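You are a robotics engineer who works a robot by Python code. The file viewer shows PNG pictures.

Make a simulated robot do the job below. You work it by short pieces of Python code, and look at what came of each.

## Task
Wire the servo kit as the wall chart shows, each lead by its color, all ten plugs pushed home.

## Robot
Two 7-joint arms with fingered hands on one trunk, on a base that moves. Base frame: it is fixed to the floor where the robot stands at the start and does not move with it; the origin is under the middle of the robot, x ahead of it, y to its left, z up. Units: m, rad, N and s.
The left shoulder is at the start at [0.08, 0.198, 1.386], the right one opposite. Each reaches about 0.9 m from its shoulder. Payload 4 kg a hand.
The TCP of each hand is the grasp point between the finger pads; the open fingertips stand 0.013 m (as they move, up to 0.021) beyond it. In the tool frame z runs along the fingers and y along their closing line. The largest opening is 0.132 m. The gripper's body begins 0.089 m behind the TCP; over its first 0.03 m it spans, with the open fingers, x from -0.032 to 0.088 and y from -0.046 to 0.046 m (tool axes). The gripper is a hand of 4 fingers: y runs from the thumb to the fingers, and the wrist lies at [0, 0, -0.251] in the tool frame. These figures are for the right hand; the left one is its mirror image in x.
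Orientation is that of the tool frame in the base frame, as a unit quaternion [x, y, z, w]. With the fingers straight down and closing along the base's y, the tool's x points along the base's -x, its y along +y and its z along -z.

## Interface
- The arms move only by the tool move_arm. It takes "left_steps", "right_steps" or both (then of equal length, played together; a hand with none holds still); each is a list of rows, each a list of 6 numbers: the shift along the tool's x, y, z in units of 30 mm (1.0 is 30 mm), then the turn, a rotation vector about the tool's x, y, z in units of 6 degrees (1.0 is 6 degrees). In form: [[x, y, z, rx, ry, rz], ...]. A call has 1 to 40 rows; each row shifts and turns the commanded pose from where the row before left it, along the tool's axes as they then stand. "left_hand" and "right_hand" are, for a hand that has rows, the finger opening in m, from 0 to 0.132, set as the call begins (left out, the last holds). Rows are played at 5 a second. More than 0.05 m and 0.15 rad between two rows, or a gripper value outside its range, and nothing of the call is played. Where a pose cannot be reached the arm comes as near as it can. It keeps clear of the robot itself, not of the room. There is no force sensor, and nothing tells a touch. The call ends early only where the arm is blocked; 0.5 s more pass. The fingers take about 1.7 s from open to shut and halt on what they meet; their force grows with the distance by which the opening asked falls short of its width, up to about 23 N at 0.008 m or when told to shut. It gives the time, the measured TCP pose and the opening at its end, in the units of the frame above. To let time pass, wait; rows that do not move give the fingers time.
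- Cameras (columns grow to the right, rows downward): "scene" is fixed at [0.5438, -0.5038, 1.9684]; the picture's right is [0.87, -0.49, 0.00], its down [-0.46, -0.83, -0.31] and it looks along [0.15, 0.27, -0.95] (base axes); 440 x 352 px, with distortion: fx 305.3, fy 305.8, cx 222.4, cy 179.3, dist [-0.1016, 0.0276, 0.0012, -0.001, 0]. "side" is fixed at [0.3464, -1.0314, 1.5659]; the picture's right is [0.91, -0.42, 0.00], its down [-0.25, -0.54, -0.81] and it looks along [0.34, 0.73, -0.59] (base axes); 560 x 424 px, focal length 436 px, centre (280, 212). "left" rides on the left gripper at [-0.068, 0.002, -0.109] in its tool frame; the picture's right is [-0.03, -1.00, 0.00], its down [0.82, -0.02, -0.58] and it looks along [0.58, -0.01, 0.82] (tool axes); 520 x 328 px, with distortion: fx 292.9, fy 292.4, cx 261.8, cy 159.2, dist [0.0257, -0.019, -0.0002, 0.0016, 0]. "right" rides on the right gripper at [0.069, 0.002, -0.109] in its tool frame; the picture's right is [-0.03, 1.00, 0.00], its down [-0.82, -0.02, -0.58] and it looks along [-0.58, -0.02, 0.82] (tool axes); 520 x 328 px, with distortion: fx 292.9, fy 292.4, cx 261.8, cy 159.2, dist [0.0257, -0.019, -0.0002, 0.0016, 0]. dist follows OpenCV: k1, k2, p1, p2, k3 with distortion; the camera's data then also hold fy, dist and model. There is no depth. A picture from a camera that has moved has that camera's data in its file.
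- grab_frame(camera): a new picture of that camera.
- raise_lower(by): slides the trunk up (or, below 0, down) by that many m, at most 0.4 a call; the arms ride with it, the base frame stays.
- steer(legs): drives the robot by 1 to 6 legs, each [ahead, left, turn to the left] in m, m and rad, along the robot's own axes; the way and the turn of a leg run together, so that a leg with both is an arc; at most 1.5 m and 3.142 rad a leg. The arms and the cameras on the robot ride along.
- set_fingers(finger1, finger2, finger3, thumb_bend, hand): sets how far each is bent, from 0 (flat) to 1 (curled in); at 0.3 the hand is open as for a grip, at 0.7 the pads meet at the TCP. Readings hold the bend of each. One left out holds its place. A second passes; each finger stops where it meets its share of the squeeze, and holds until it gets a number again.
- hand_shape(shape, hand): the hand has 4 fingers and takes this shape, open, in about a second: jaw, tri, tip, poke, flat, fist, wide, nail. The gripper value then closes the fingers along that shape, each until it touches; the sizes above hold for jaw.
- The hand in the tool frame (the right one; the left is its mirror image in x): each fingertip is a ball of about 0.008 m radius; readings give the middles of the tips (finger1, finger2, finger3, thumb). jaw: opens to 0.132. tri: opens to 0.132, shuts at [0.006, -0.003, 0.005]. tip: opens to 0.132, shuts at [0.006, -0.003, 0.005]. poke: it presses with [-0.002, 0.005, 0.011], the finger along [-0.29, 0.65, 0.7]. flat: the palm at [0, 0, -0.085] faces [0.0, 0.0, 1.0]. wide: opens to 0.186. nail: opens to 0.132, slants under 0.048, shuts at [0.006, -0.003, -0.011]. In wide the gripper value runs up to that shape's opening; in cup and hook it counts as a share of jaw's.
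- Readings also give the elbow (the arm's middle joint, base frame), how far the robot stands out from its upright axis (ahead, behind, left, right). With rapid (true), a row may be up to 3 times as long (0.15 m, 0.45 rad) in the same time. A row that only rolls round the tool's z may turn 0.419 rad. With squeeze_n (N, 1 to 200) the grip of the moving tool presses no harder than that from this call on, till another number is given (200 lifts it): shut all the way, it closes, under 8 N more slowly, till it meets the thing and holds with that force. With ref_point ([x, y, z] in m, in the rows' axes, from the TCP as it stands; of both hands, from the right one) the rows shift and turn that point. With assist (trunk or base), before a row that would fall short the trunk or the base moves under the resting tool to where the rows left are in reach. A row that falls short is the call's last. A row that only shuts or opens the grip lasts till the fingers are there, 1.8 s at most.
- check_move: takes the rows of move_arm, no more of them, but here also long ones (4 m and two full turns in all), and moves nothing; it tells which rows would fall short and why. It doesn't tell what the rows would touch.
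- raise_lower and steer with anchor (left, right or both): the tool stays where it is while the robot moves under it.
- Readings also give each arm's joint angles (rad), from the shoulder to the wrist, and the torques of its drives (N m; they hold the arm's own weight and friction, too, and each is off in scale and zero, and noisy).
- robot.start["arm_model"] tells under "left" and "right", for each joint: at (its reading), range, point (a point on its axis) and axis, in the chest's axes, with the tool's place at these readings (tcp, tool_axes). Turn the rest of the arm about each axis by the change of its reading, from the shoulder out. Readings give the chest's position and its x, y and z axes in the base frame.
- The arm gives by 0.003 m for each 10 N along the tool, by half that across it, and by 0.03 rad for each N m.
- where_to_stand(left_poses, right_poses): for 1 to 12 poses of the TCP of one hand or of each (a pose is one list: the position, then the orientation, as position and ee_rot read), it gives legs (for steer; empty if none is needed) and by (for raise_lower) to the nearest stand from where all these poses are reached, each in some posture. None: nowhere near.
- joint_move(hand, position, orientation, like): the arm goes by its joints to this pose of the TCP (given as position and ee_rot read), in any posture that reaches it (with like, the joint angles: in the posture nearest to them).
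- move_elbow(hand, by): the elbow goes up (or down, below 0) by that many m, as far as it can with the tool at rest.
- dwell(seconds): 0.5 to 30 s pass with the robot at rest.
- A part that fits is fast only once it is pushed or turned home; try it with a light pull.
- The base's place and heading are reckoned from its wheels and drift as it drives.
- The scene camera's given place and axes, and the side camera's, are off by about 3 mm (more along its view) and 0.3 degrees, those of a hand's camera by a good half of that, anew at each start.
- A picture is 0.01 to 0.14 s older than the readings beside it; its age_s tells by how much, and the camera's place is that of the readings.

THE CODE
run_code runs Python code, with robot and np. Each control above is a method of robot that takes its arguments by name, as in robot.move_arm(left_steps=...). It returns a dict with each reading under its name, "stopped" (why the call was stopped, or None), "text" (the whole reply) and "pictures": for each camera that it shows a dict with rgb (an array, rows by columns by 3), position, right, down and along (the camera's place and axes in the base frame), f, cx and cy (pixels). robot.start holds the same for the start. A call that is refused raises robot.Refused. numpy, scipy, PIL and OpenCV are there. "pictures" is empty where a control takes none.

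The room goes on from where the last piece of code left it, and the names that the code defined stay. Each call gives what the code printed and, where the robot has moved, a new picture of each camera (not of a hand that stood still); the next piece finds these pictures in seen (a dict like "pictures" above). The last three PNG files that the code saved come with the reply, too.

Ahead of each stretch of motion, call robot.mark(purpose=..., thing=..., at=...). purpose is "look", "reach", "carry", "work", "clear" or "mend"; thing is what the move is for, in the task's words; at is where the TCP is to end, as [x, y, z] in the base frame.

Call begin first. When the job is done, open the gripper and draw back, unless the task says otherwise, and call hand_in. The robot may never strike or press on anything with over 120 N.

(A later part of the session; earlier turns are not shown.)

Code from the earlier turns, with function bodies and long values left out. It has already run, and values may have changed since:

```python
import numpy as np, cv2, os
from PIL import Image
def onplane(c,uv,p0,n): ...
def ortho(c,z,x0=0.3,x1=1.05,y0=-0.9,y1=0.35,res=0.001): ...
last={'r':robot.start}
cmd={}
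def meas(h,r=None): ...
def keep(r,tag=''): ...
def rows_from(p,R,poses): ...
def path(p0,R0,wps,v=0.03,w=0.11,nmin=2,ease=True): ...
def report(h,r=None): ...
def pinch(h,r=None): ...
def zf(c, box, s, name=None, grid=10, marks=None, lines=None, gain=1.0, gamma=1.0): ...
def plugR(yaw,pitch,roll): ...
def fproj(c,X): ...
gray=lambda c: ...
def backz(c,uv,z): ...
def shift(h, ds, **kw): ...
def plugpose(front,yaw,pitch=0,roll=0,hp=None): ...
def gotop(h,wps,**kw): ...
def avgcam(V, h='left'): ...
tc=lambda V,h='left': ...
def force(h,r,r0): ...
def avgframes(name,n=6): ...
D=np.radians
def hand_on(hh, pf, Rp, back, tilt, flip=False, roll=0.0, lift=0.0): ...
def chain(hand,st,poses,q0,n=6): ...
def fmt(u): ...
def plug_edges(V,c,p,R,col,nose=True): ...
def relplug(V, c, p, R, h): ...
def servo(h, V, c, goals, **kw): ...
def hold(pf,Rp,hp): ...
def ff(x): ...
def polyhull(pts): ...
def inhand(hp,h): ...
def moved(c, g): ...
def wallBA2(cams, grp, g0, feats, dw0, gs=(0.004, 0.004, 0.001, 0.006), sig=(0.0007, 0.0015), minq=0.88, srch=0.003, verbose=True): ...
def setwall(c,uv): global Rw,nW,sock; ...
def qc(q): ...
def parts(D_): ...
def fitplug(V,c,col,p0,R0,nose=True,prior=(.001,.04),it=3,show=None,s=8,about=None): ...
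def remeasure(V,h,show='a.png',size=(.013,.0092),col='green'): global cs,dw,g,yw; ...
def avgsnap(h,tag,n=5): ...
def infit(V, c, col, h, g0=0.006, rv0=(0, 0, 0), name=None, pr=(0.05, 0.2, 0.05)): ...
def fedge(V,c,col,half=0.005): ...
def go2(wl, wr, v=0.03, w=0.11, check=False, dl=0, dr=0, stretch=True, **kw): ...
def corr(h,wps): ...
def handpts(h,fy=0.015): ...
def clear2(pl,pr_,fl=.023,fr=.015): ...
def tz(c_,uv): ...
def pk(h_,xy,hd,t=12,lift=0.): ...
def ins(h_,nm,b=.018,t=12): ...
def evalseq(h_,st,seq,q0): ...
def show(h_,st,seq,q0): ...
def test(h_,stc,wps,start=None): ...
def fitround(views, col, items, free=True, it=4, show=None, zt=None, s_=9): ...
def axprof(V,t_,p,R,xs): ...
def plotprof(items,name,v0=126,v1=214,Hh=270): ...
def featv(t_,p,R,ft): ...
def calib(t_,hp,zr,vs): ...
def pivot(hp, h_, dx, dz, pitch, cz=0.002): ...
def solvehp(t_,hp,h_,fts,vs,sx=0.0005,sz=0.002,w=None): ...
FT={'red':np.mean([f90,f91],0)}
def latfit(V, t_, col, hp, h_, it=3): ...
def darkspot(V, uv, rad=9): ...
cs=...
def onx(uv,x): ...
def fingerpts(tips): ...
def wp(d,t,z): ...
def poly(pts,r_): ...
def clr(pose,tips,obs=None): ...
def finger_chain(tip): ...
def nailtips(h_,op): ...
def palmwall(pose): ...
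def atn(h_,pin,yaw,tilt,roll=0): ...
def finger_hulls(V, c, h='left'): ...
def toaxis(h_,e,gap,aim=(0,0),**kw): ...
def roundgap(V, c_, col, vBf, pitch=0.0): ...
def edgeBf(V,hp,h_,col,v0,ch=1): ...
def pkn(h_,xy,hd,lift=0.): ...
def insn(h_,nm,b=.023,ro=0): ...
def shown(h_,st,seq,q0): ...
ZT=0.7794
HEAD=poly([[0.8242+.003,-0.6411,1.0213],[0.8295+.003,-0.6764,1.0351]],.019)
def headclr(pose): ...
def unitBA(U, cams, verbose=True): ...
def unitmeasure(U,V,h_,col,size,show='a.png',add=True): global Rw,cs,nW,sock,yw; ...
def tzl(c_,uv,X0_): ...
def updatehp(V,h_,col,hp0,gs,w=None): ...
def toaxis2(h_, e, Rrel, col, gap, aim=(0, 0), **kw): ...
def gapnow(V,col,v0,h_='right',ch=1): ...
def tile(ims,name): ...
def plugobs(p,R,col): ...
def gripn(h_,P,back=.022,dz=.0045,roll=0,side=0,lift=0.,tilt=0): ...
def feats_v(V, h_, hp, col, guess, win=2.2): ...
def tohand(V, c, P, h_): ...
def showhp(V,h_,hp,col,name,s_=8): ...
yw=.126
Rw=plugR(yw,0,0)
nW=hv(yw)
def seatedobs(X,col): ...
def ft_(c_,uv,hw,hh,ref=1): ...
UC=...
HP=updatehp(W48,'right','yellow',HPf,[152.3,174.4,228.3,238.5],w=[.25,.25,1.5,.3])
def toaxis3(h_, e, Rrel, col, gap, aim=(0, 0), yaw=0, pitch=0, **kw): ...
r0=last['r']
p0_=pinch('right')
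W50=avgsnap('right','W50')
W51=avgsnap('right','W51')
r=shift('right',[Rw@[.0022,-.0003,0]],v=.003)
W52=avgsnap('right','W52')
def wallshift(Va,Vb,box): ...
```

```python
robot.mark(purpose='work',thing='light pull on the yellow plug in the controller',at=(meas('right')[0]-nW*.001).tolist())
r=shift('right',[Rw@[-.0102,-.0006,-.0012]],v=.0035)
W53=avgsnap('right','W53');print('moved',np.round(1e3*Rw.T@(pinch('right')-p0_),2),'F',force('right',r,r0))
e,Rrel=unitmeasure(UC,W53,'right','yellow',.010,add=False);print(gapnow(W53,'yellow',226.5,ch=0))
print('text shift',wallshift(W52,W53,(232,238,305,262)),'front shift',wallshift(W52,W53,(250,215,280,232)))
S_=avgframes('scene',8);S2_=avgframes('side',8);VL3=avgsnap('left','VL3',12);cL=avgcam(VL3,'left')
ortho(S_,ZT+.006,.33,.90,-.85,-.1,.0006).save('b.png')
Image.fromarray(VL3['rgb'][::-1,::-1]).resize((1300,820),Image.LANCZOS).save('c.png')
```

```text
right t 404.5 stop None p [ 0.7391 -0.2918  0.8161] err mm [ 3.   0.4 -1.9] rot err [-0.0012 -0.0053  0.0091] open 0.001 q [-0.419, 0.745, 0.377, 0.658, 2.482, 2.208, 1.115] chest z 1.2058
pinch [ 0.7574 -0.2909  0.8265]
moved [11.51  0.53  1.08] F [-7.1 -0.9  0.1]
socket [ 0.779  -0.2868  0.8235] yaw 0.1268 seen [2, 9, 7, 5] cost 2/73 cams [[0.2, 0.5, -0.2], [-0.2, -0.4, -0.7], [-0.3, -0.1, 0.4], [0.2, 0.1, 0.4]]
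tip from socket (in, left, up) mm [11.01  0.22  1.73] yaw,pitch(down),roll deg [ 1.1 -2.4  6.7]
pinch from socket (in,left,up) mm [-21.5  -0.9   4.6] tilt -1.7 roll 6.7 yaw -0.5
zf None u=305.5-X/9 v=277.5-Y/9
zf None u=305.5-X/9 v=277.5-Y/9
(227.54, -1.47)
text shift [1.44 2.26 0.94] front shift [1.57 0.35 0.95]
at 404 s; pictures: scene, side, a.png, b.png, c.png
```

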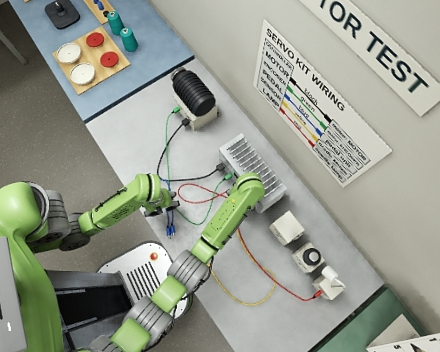

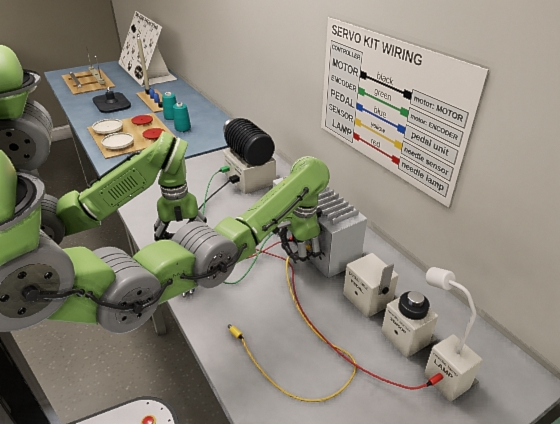

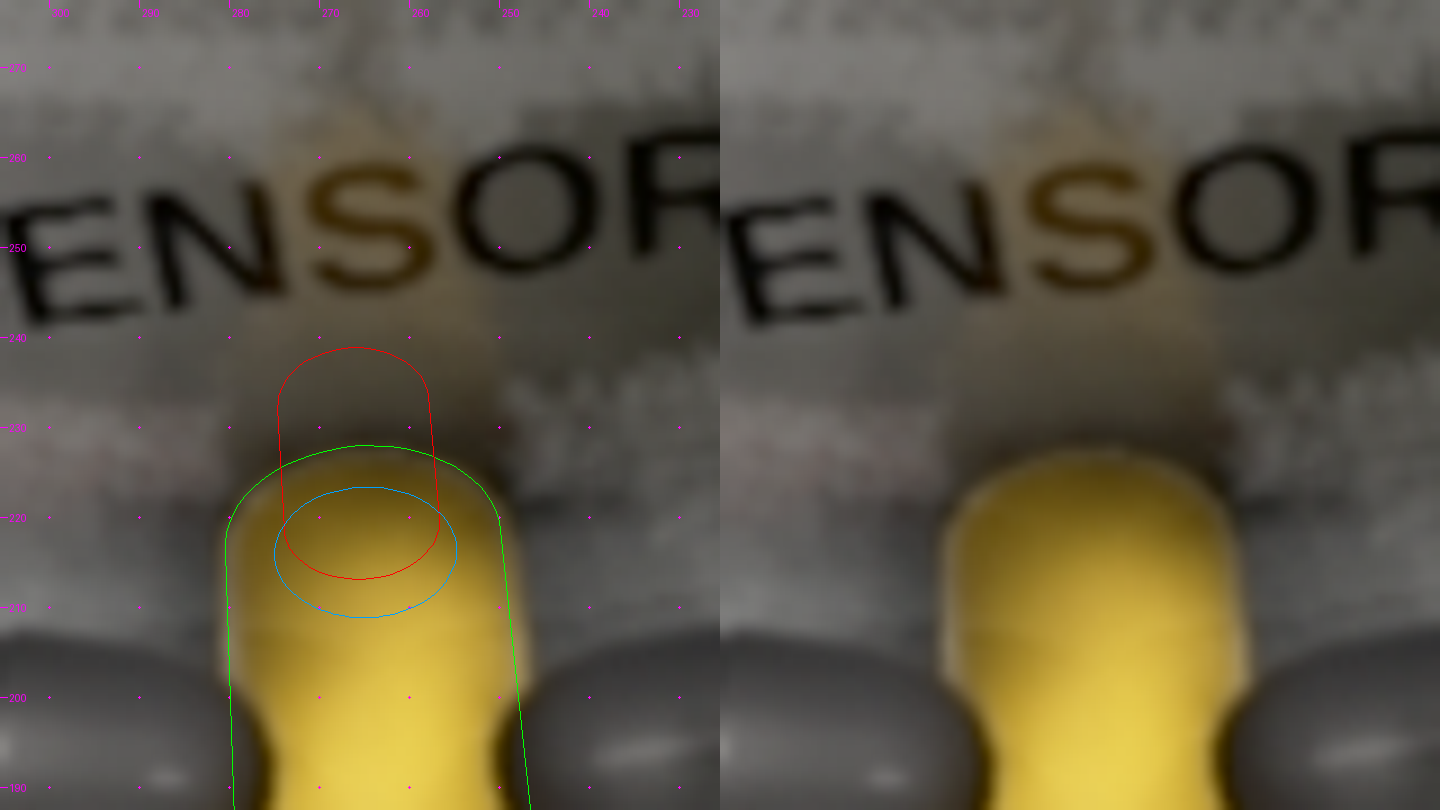

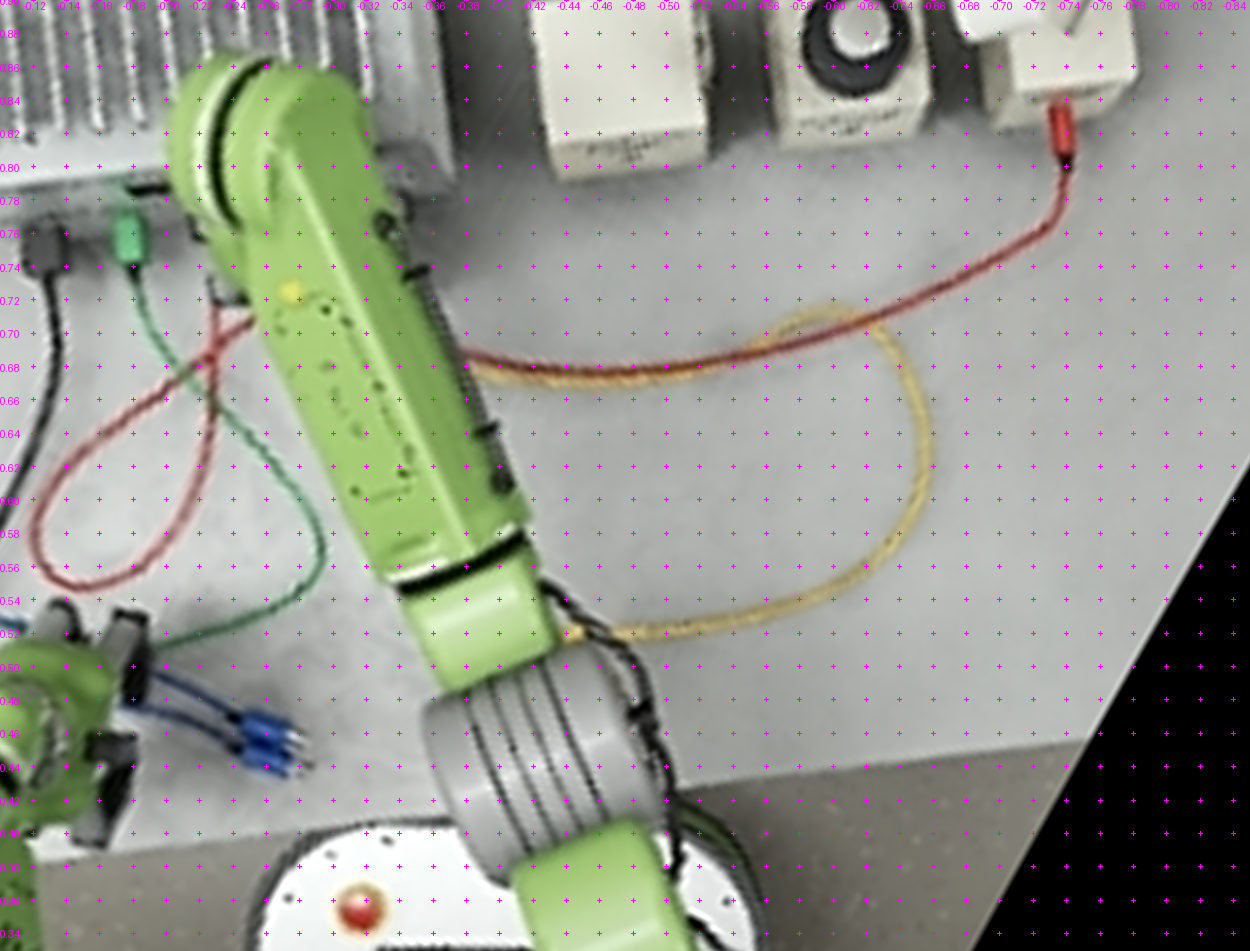

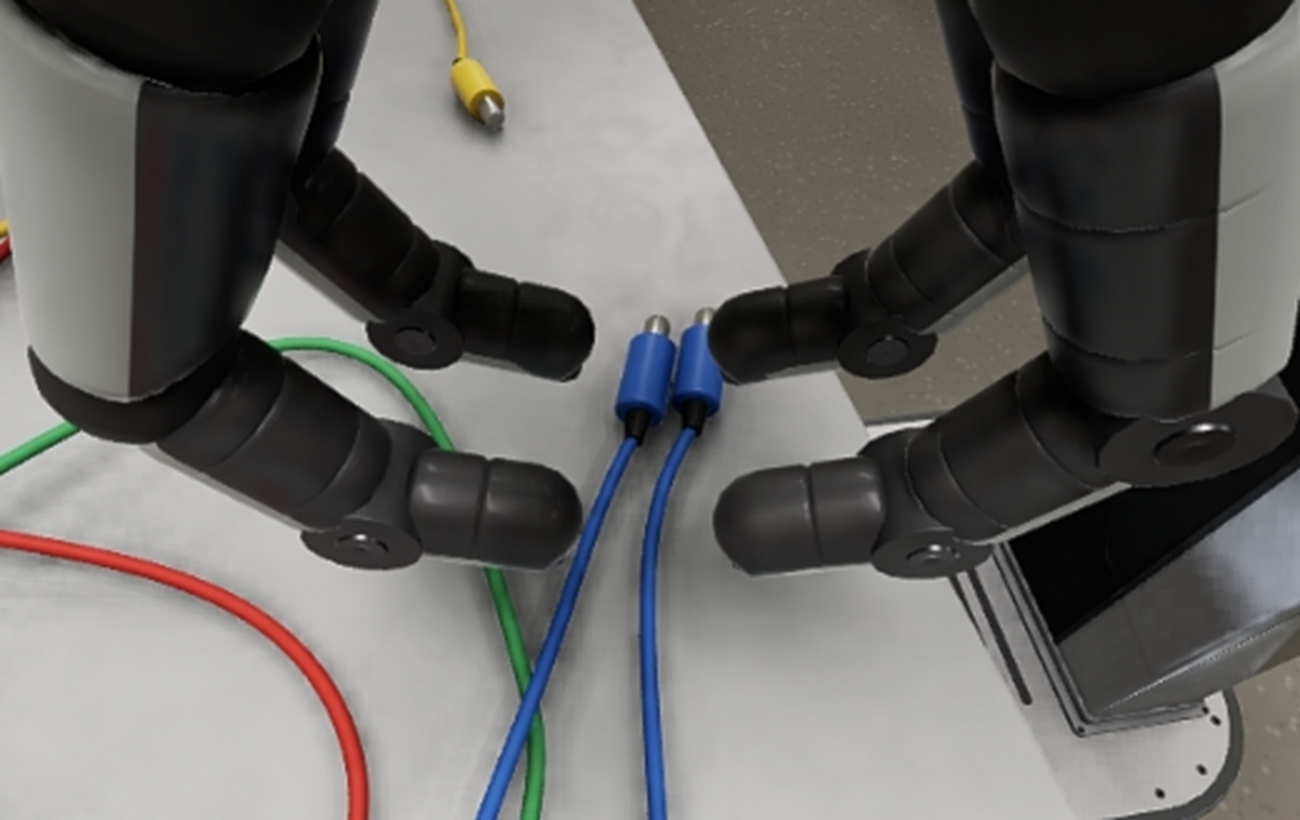

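```python
PY=fitround([(VL3,cL,'left',[0])],'yellow',[(np.array([.513,-.4245]),D(112))],show='a.png',it=8,free=False);YB=PY[0]
pc,Rc=cmd['right']
w1=[(pc+Rw@np.array([-.001,-.002,.016]),Rc),(pc+Rw@np.array([-.04,-.006,.04]),Rc)]
robot.mark(purpose='clear',thing='yellow plug in the controller SENSOR socket',at=w1[-1][0].tolist())
ps=path(pc,Rc,w1,v=.016);rows=[[0.]*6]*2+rows_from(pc,Rc,ps)
r=keep(robot.move_arm(right_steps=rows,right_hand=.022,squeeze_n=200));cmd['right']=ps[-1];report('right')
W54=avgsnap('right','W54')
zf(W54,(130,130,400,328),4,'b.png',grid=50,gamma=.8)
```

```text
yellow W,L,rho [15.   30.1   1.41] pts [45] rms 0.44 [([0.5139, -0.4199, 0.7869], 106.0)]
zf a.png u=349.5-X/9 v=313.5-Y/9
right t 407.3 stop None p [ 0.6976 -0.3034  0.8565] err mm [ 0.5 -0.2 -1.5] rot err [-0.0013 -0.0032  0.0072] open 0.0222 q [-0.429, 0.483, 0.709, 0.747, 2.29, 2.496, 0.949] chest z 1.2097
zf b.png u=399.5-X/4 v=327.5-Y/4
at 407 s; pictures: scene, right, side, a.png, b.png
```

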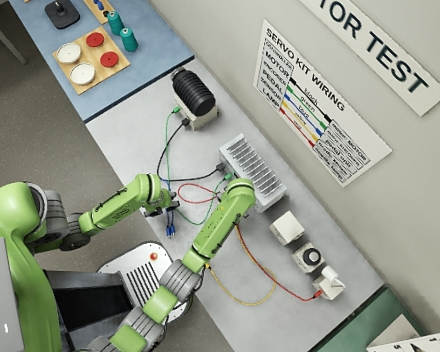

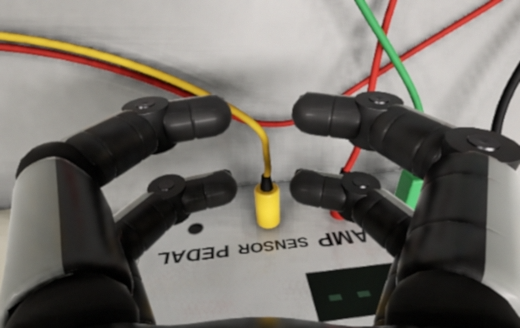

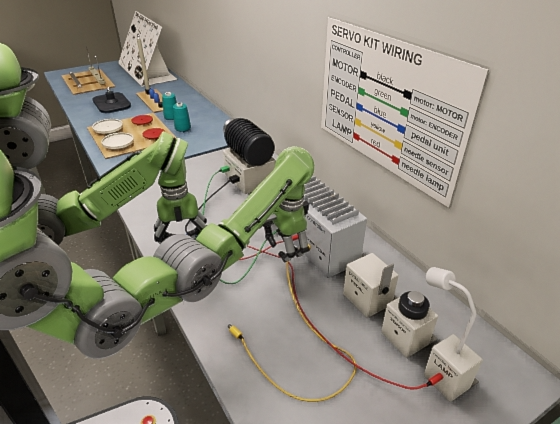

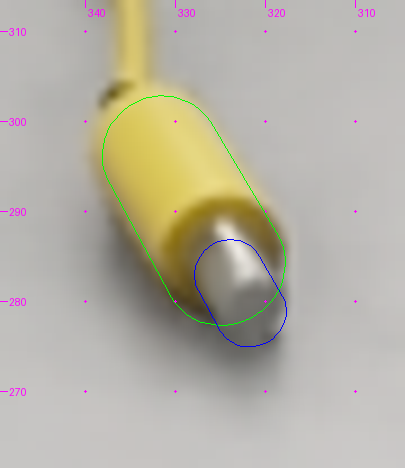

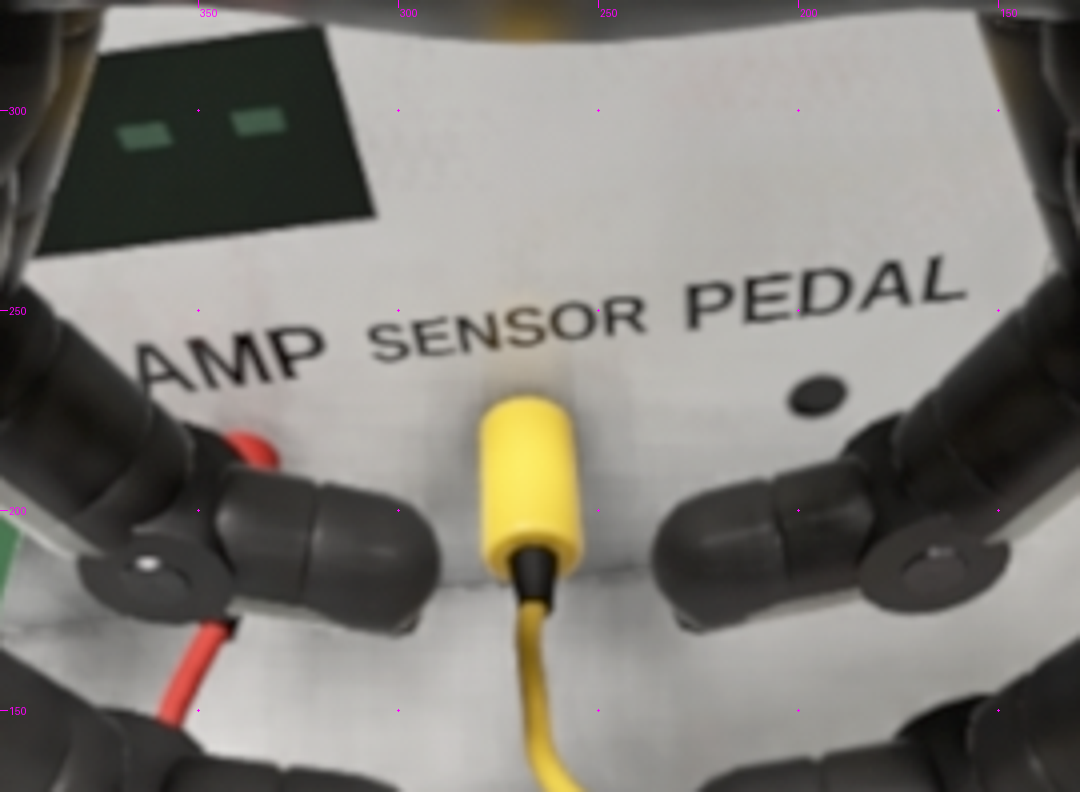

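```python
YB=(np.array([.5137,-.4215,ZT+.0075]),plugR(D(105),0,0))
wps=[atn('right',[.60,-.385,.865],D(58),0,D(3)),gripn('right',YB,back=.027,roll=0,lift=.028)]
robot.mark(purpose='reach',thing='second yellow plug',at=gripn('right',YB,roll=0)[0].tolist())
r=gotop('right',wps,v=.03,w=.15)
W55=avgsnap('right','W55',8);c55=avgcam(W55,'right')
PY=fitround([(W55,c55,'right',[0])],'yellow',[(YB[0][:2],D(105))],show='a.png',it=8,free=False);relplug(W55,c55,*PY[0],'right')
```

```text
right t 410.5 stop None p [ 0.5241 -0.4654  0.808 ] err mm [-0.8 -0.7 -1.9] rot err [-0.0013 -0.0032  0.0092] open 0.0222 q [-0.286, -0.787, 1.595, 1.096, 2.199, 2.447, -0.918] chest z 1.2025
yellow W,L,rho [15.   30.1   1.41] pts [130] rms 0.25 [([0.5148, -0.4221, 0.7869], 107.5)]
zf a.png u=285.5-X/9 v=213.5-Y/9
pinch in plug axes (fwd,left,up) mm [-26.5   2.5  32.5]
at 411 s; pictures: scene, right, side, a.png
```

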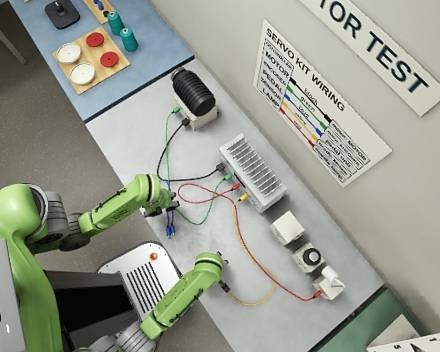

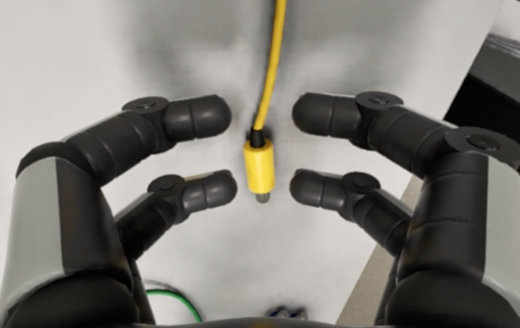

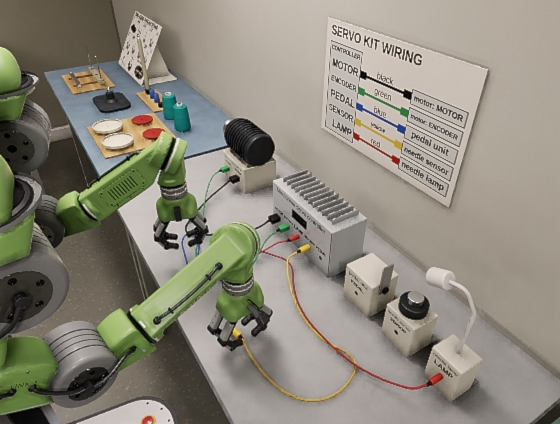

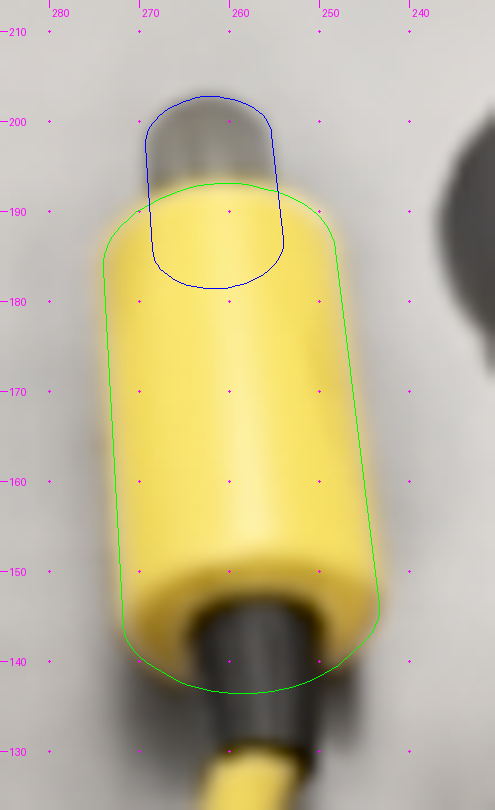

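```python
YB=PY[0];Yg=(YB[0],plugR(D(106),0,0))
r=servo('right',W55,c55,[gripn('right',Yg,back=.0222,dz=.0036,side=-.0006,lift=.012),gripn('right',Yg,back=.0222,dz=.0033,side=-.0006)],v=.009)
W56=avgsnap('right','W56',8);c56=avgcam(W56,'right')
P2=fitround([(W56,c56,'right',[0])],'yellow',[(YB[0][:2],D(107.5))],free=False,show='a.png');relplug(W56,c56,*P2[0],'right');print(pinch('right'))
HPf=tohand(W56,c56,P2[0],'right');inhand(HPf,'right')
pv=[featv(tc(W56,'right'),*HPf,ft) for ft in FT['yellow']];print(np.round(pv,2),feats_v(W56,'right',HPf,'yellow',pv))
```

```text
right t 412.5 stop None p [ 0.5269 -0.461   0.7791] err mm [ 0.6 -1.2 -1.6] rot err [-0.0023 -0.0011  0.0065] open 0.0222 q [-0.3, -0.702, 1.422, 1.161, 2.227, 2.407, -0.89] chest z 1.2025
yellow W,L,rho [15.   30.1   1.41] pts [154] rms 0.45 [([0.5157, -0.4241, 0.7869], 107.4)]
zf a.png u=292.5-X/9 v=246.5-Y/9
pinch in plug axes (fwd,left,up) mm [-20.9  -0.5   2.9]
[ 0.522  -0.4437  0.7901]
pinch in plug [-20.9  -0.5   2.9] plug ypr in hand [ 1.5 -0.  -0. ]
[152.71 174.58 226.59 235.76] [153.39 174.94 226.59 235.44]
at 412 s; pictures: scene, right, side, a.png
```

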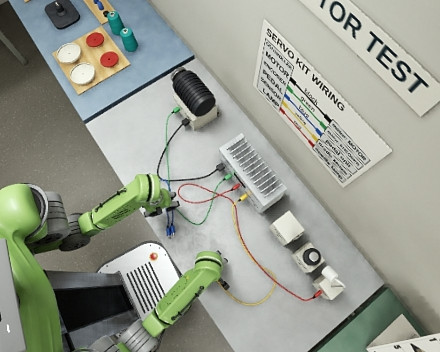

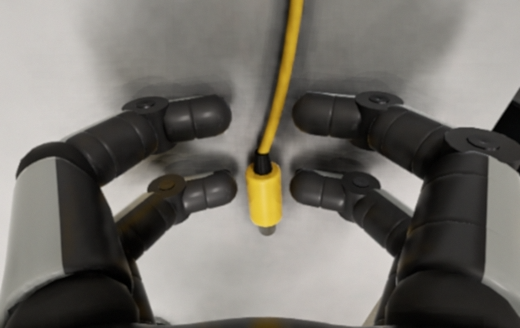

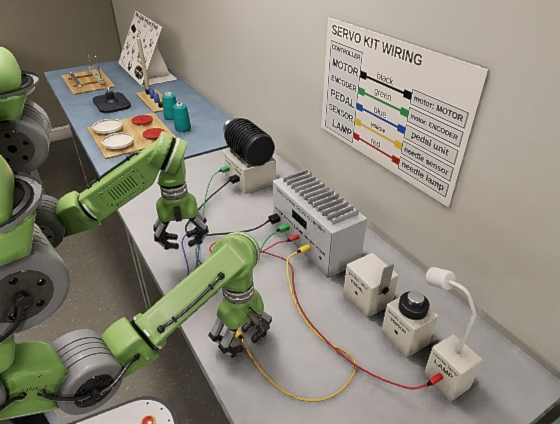

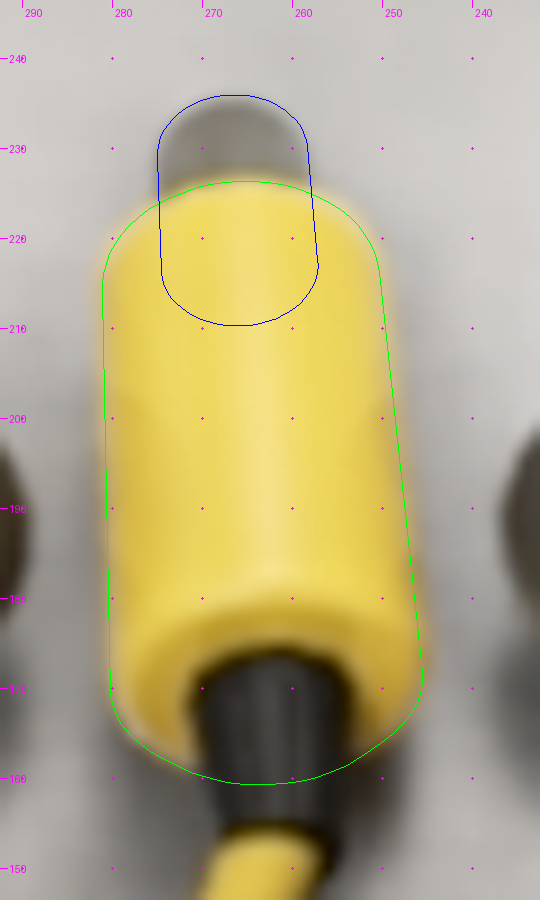

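```python
HPf=solvehp(tc(W56,'right'),HPf,'right',FT['yellow'],feats_v(W56,'right',HPf,'yellow',pv),sx=.002,sz=.002);inhand(HPf,'right')
r=keep(robot.move_arm(right_steps=[[0.]*6],right_hand=0,squeeze_n=5));report('right');print(r['right_fingertips'])
r=keep(robot.move_arm(right_steps=[[0.]*6]*3,right_hand=0,squeeze_n=20));report('right');print(r['right_fingertips'])
W57=avgsnap('right','W57',10);c57=avgcam(W57,'right')
zf(W57,(200,80,330,250),6,'b.png',gamma=.7)
```

```text
slip fwd,up mm [ 0.2  -0.04] nose-up deg -0.6 res px [-0.07  0.1  -0.06  0.03]
pinch in plug [-21.1  -0.5   2.9] plug ypr in hand [ 1.5  0.6 -0. ]
right t 414.2 stop None p [ 0.5267 -0.4611  0.779 ] err mm [ 0.4 -1.3 -1.7] rot err [-0.0023 -0.0011  0.0065] open 0.0039 q [-0.3, -0.703, 1.424, 1.159, 2.227, 2.407, -0.89] chest z 1.2025
[[0.0183, 0.0066, -0.0095], [-0.0185, 0.0145, -0.0111], [-0.0171, -0.0142, -0.0107], [0.0181, -0.0082, -0.0104]]
right t 414.9 stop None p [ 0.5268 -0.461   0.7791] err mm [ 0.5 -1.2 -1.6] rot err [-0.0023 -0.0011  0.0065] open 0.0022 q [-0.3, -0.703, 1.424, 1.159, 2.227, 2.407, -0.89] chest z 1.2025
[[0.0177, 0.005, -0.0102], [-0.0185, 0.0122, -0.0116], [-0.0177, -0.0133, -0.0125], [0.0182, -0.0067, -0.0096]]
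zf b.png u=329.5-X/6 v=249.5-Y/6
at 415 s; pictures: scene, right, side, b.png
```

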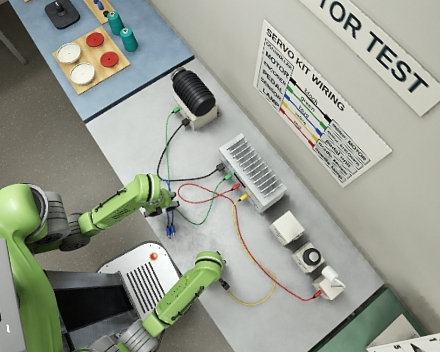

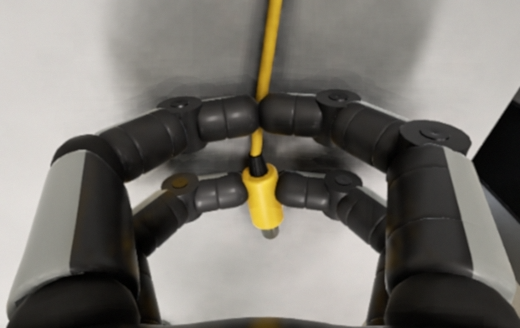

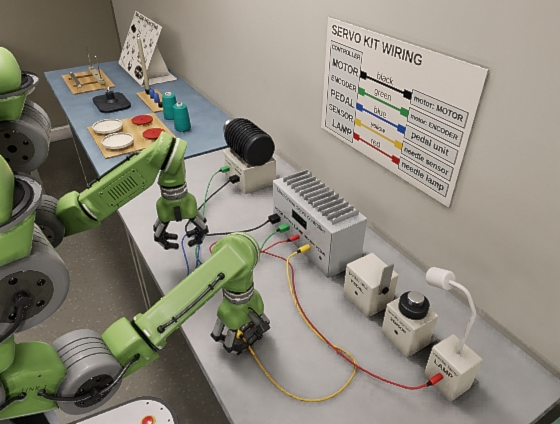

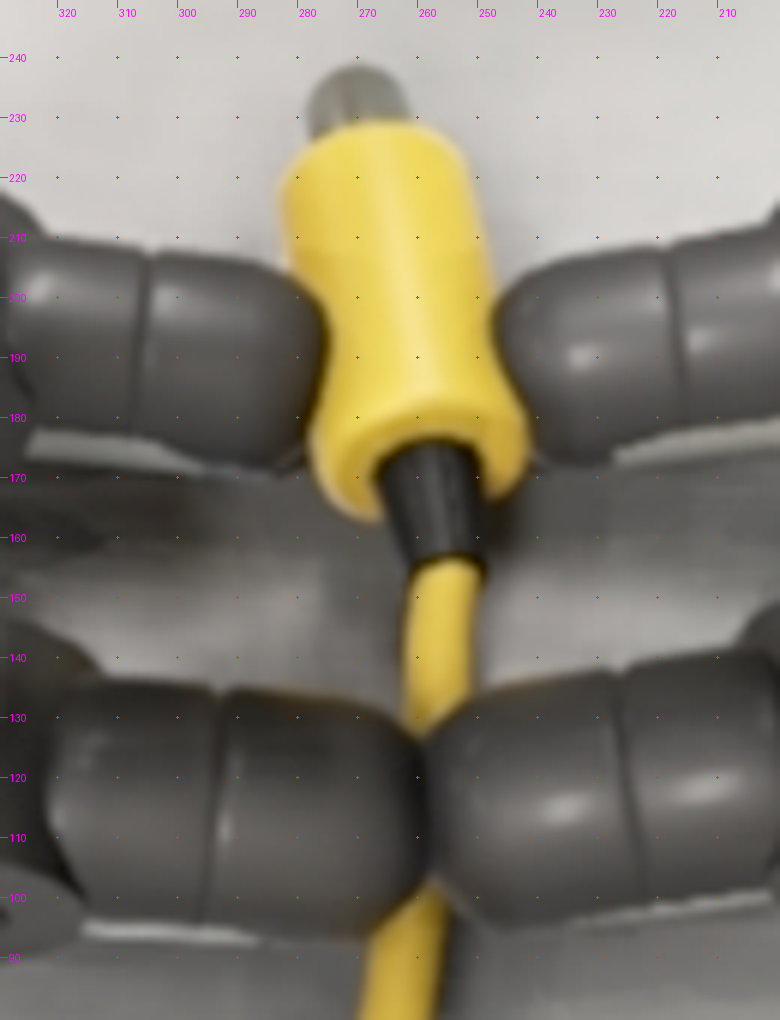

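```python
def regrip_hp(V,h_,col,hp0,gs,yaw0=0,w=None):
    global HP
    a_=np.array([-.021,0,0]);R=hp0[1]@plugR(D(yaw0),0,0);HP=latfit(V,tc(V,h_),col,(hp0[0]+hp0[1]@a_-R@a_,R),h_,it=5)
    hp1=HP;HP=updatehp(V,h_,col,hp1,gs,w=w);return hp1
HPf2=regrip_hp(W57,'right','yellow',HPf,[156.5,176.7,229,238.5],6);showhp(W57,'right',HP,'yellow','a.png')
sock=np.array([.8205,-.6045,.8235]);dw=sock@nW
for ro in(-6,-9,-12,-15):
    po=plugpose(sock,yw,0,D(ro));print(ro,headclr(po),headclr(plugpose(sock-nW*.03,yw,0,D(ro))),clr(po,np.array(r['right_fingertips']),{'red':seatedobs(np.array([.8346,-.7233,.8234]),'red')}))
pm,Rm=meas('right')
wps=[(pm+[0,0,.02],Rm),plugpose([.62,-.49,.845],D(70),0,D(-5)),plugpose(sock-nW*.07+[0,0,.006],yw+D(6),0,D(-11))]
gotop('right',wps+[plugpose(sock,yw,0,D(-11))],check=True,v=.03,w=.14)
print(HEAD[:,:3].min(0),HEAD[:,:3].max(0))
```

```text
side mm -1.36 yaw -0.6 bias 0.88 pts 84 rms 1.27
marks [155.57 176.8  228.77 238.42]
slip fwd,up mm [0.37 0.76] nose-up deg 1.4 res px [-0.28  0.22  0.22 -0.2 ]
side mm 0.20 yaw -0.8 bias 0.23 pts 87 rms 0.20
pinch in plug [-21.5   0.6   2.2] plug ypr in hand [ 6.2 -0.8  0.1]
zf a.png u=293.5-X/8 v=249.5-Y/8
-6 11 31 {'red': (70, 2), 'wall': 3, 'low': [36.6, 37.2, 40.8, 37.3]}
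-9 20 38 {'red': (73, 2), 'wall': 3, 'low': [36.1, 36.5, 41.4, 37.4]}
-12 28 45 {'red': (75, 2), 'wall': 3, 'low': [35.6, 35.8, 42.0, 37.5]}
-15 37 52 {'red': (77, 2), 'wall': 3, 'low': [35.1, 35.2, 42.6, 37.6]}
18 rows every row is in reach
right fingertips at the last pose, as now bent (base frame): [[0.763, -0.6, 0.824], [0.799, -0.592, 0.825], [0.799, -0.617, 0.83], [0.763, -0.612, 0.827]]
[ 0.8272 -0.6764  1.0213] [ 0.8325 -0.6411  1.0351]
at 415 s; pictures: scene, side, a.png
```

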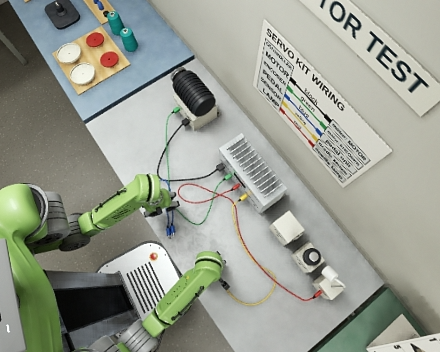

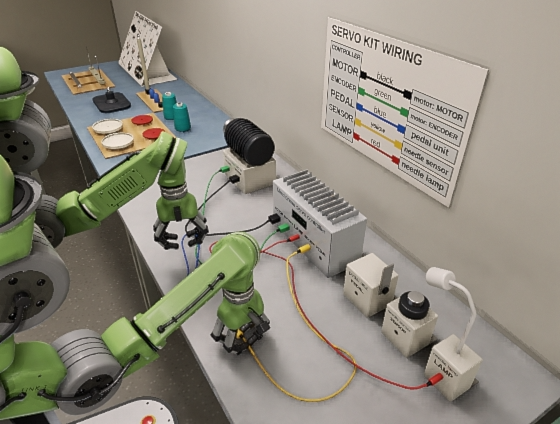

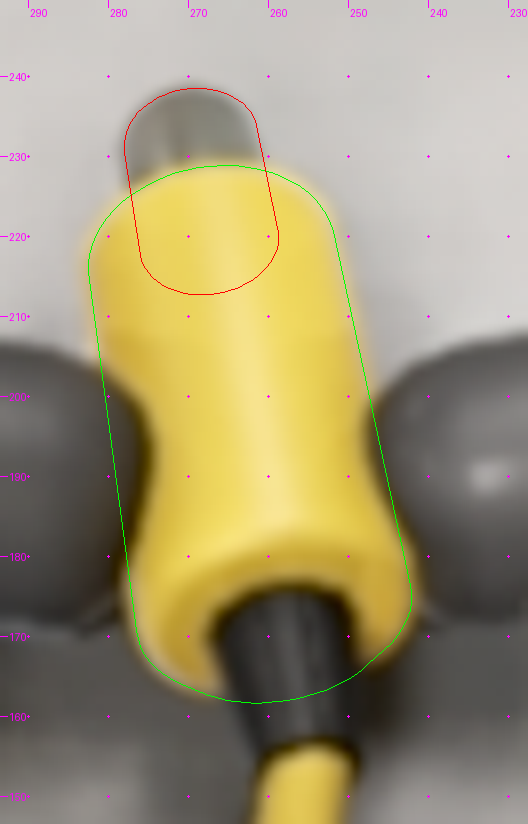

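```python
robot.mark(purpose='carry',thing='yellow plug to the needle sensor socket',at=plugpose(sock,yw,0,D(-11))[0].tolist())
wps=[(pm+[0,0,.02],Rm),plugpose([.62,-.49,.845],D(70),0,D(-5)),plugpose(sock-nW*.065+[0,0,.008],yw+D(6),0,D(-11))]
r=gotop('right',wps,v=.026,w=.13)
W58=avgsnap('right','W58',8);c58=avgcam(W58,'right');print(r['right_fingertips'])
zf(W58,(170,90,400,328),4,'a.png',gamma=.7,grid=20,marks=fproj(c58,np.array([sock])))
```

```text
right t 418.7 stop None p [ 0.7173 -0.6199  0.8222] err mm [ 0.5 -0.1 -2. ] rot err [-0.0019 -0.004   0.0069] open 0.0018 q [0.026, 0.218, 0.846, 0.888, 1.986, 2.459, 0.398] chest z 1.2043
[[0.0177, 0.005, -0.0102], [-0.0185, 0.0122, -0.0116], [-0.0177, -0.0133, -0.0125], [0.0182, -0.0067, -0.0096]]
zf a.png u=399.5-X/4 v=327.5-Y/4
at 419 s; pictures: scene, right, side, a.png
```

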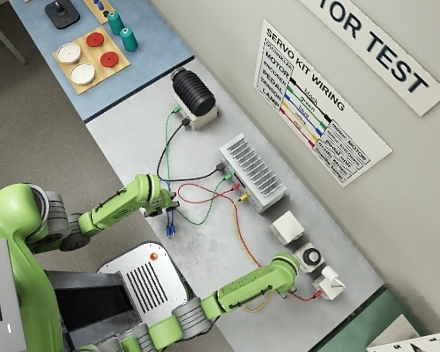

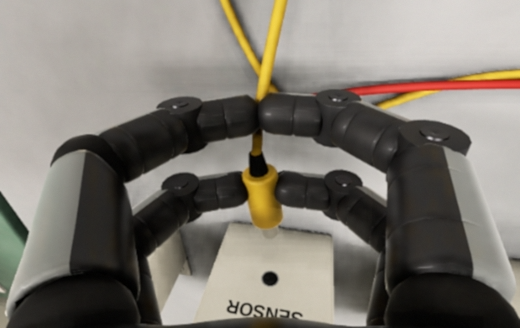

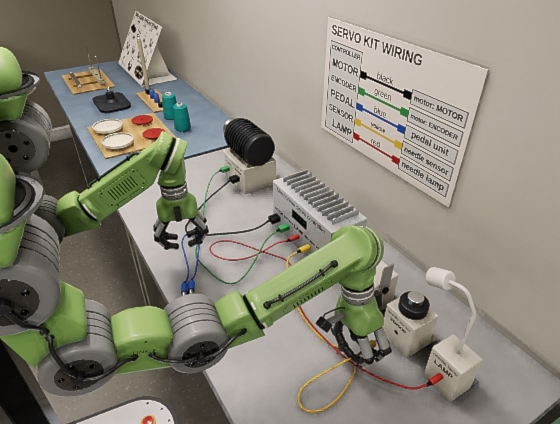

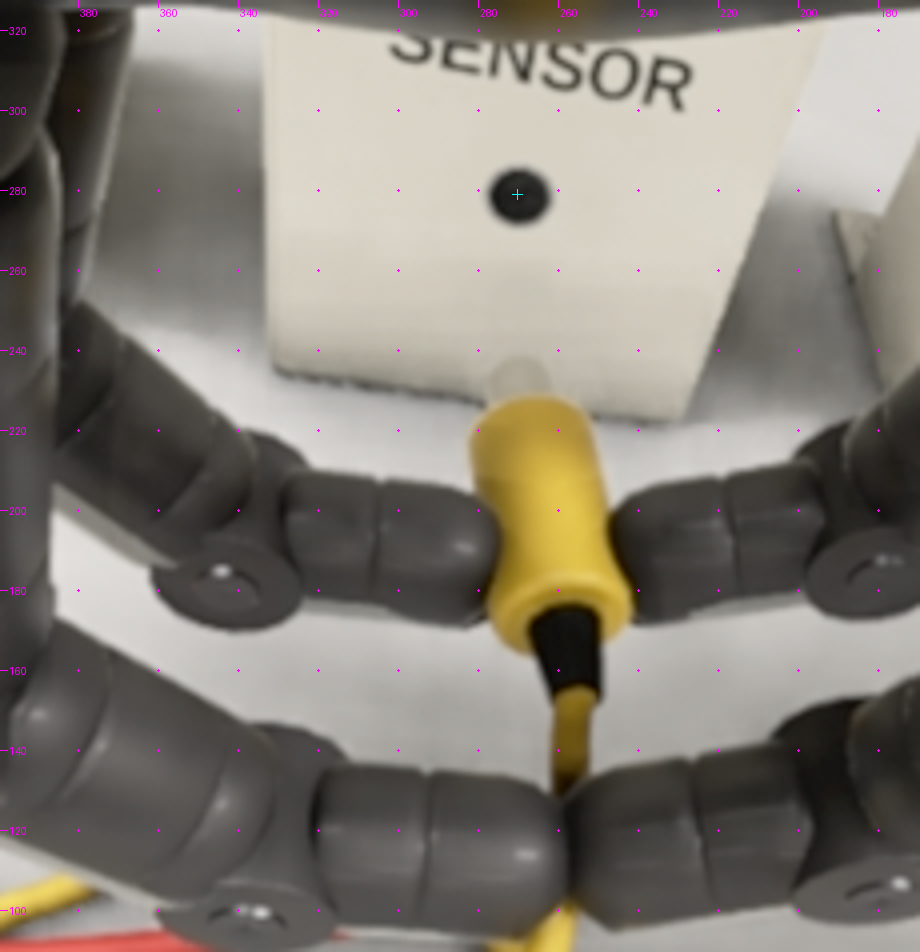

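```python
HPf2=pivot(HPf2,'right',.0003,-.0004,0)
HP=updatehp(W58,'right','yellow',HPf2,[155.7,176.8,228.8,238.6],w=[.25,.25,.6,.3])
u58,E_=darkspot(W58,[269.7,278.5],12);s1=onplane(c58,u58,sock,nW);print(u58,s1)
r=servo('right',W58,c58,[plugpose(s1-nW*.026+[0,0,.0003],yw+D(1),0,D(-11))],v=.012)
W59=avgsnap('right','W59',8);c59=avgcam(W59,'right')
zf(W59,(150,130,400,328),4,'a.png',gamma=.7,grid=20,marks=fproj(c59,np.array([s1])))
```

```text
marks [155.28 176.56 227.71 238.32]
slip fwd,up mm [0.32 0.72] nose-up deg 1.7 res px [-0.23  0.19  1.05 -0.24]
side mm 0.02 yaw -0.6 bias -0.12 pts 87 rms 0.40
pinch in plug [-21.8   0.8   2.6] plug ypr in hand [ 6.3 -1.1  0.1]
[269.6296 278.2605] [ 0.8205 -0.6048  0.8231]
right t 420.2 stop None p [ 0.7545 -0.6106  0.8156] err mm [ 0.4  2.  -0.7] rot err [-0.0049 -0.0028  0.0067] open 0.0018 q [0.009, 0.449, 0.642, 0.785, 2.053, 2.365, 0.585] chest z 1.2043
zf a.png u=399.5-X/4 v=327.5-Y/4
at 420 s; pictures: scene, right, side, a.png
```

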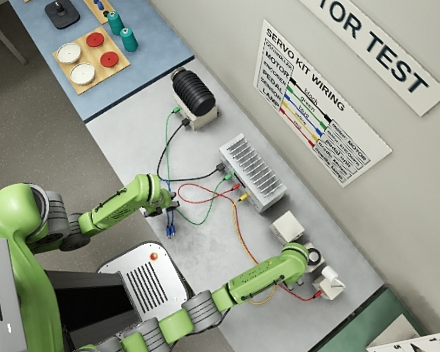

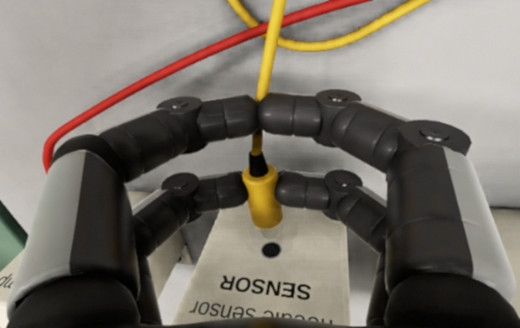

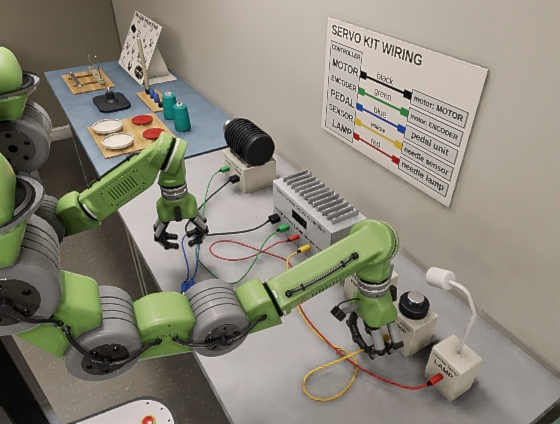

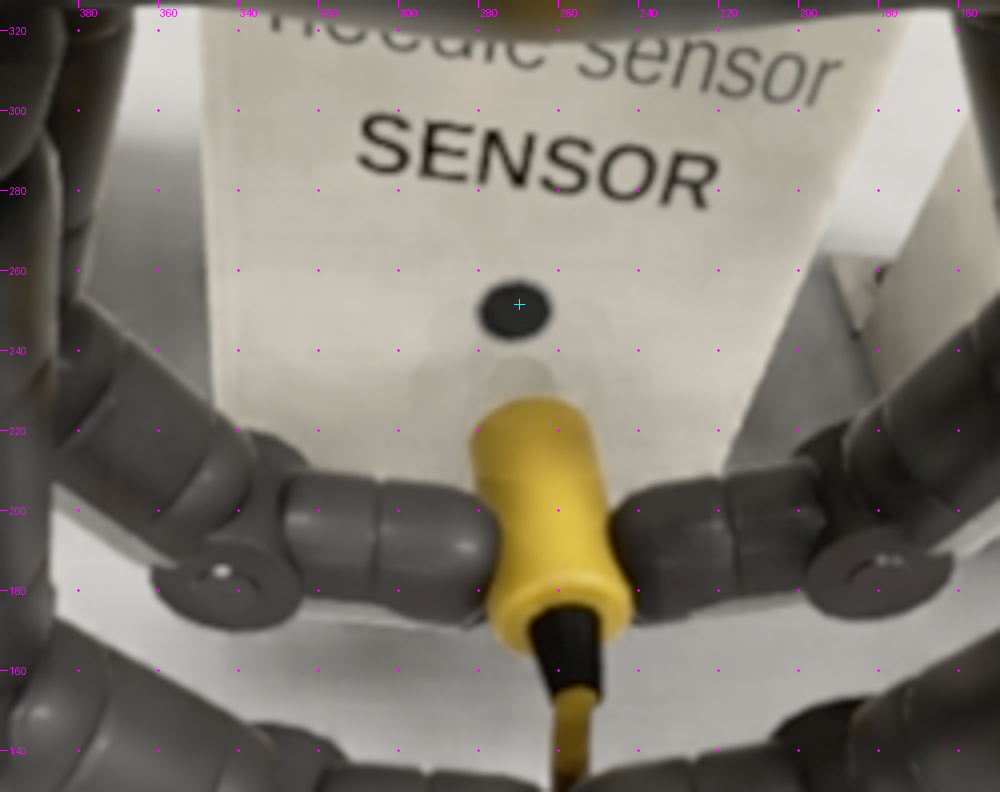

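```python
u59,E_=darkspot(W59,[271,250],13);X0_=s1.copy()
US={'X0':s1.copy(),'yaw':.126,'z':.8235,'sz':.0006,'cams':[c58,c59],'spots':{0:u58,1:u59},
    'feats':[ft_(c59,[303,291],.004,.005),ft_(c59,[288,289],.005,.005),ft_(c59,[272,287],.005,.005),ft_(c59,[257,285],.004,.005),ft_(c59,[242,284],.004,.0045),ft_(c59,[227,282],.004,.0045),ft_(c59,[222,308],.005,.004),ft_(c59,[200,305],.005,.004)]}
e,Rrel=unitmeasure(US,W59,'right','yellow',.0097)
X_=np.array([onplane(cs[1],e_,sock,nW) for e_ in E_]);print('dia',1e3*np.ptp(X_@Rw[:,1]),1e3*np.ptp(X_[:,2]))
# the lower edge of the unit, for its yaw
b_=backz(cs[0],[[330,235.3],[230,222.2]],ZT);print(b_,np.arctan2(*(b_[1]-b_[0])[:2][::-1])+np.pi/2,(b_-sock)@nW)
```

```text
socket [ 0.8194 -0.6045  0.8234] yaw 0.1260 seen [3, 3] cost 1/39 cams [[-0.1, 0.3, -0.3], [0.1, -0.2, 0.4]]
tip from socket (in, left, up) mm [-14.55   1.04   1.06] yaw,pitch(down),roll deg [  1.1   0.  -11.1]
pinch from socket (in,left,up) mm [-46.5   1.7   3.5] tilt -0.9 roll -11.2 yaw -5.3
zf None u=308.5-X/9 v=277.5-Y/9
zf None u=308.5-X/9 v=277.5-Y/9
dia 10.22685676716739 10.005391267169816
[[ 0.818  -0.5669  0.7794]
 [ 0.8278 -0.643   0.7794]] 0.12892058463625378 [0.0033 0.0036]
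at 420 s; pictures: a.png
```

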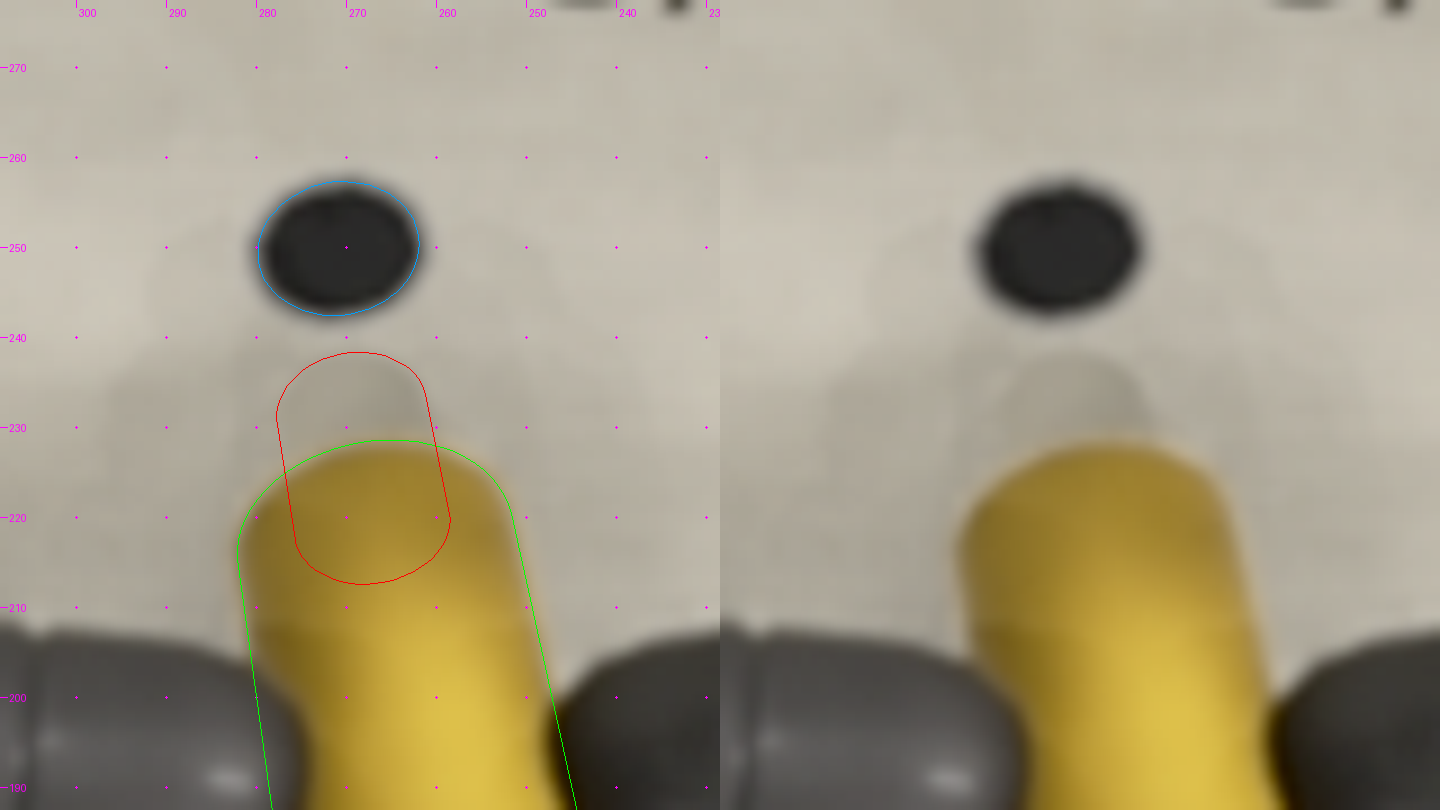

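```python
r=toaxis3('right',e,Rrel,'yellow',.002,aim=(0,.0003),yaw=.5,v=.006)
W60=avgsnap('right','W60',8)
e,Rrel=unitmeasure(US,W60,'right','yellow',.0097)
```

```text
right t 421.5 stop None p [ 0.7675 -0.6108  0.8135] err mm [ 0.9  0.8 -2. ] rot err [ 0.0051 -0.0024  0.0108] open 0.0018 q [0.01, 0.52, 0.574, 0.757, 2.094, 2.318, 0.63] chest z 1.2043
socket [ 0.8195 -0.6043  0.8234] yaw 0.1260 seen [3, 9, 8] cost 1/61 cams [[0.0, 0.5, -0.4], [0.4, -0.1, 0.3], [-0.4, -0.3, 0.3]]
tip from socket (in, left, up) mm [-1.99 -0.82 -0.24] yaw,pitch(down),roll deg [  0.7  -0.1 -10.6]
pinch from socket (in,left,up) mm [-34.    0.    2.1] tilt -0.8 roll -10.7 yaw -5.7
zf None u=308.5-X/9 v=277.5-Y/9
zf None u=308.5-X/9 v=277.5-Y/9
at 422 s; pictures: scene, right, side, a.png
```

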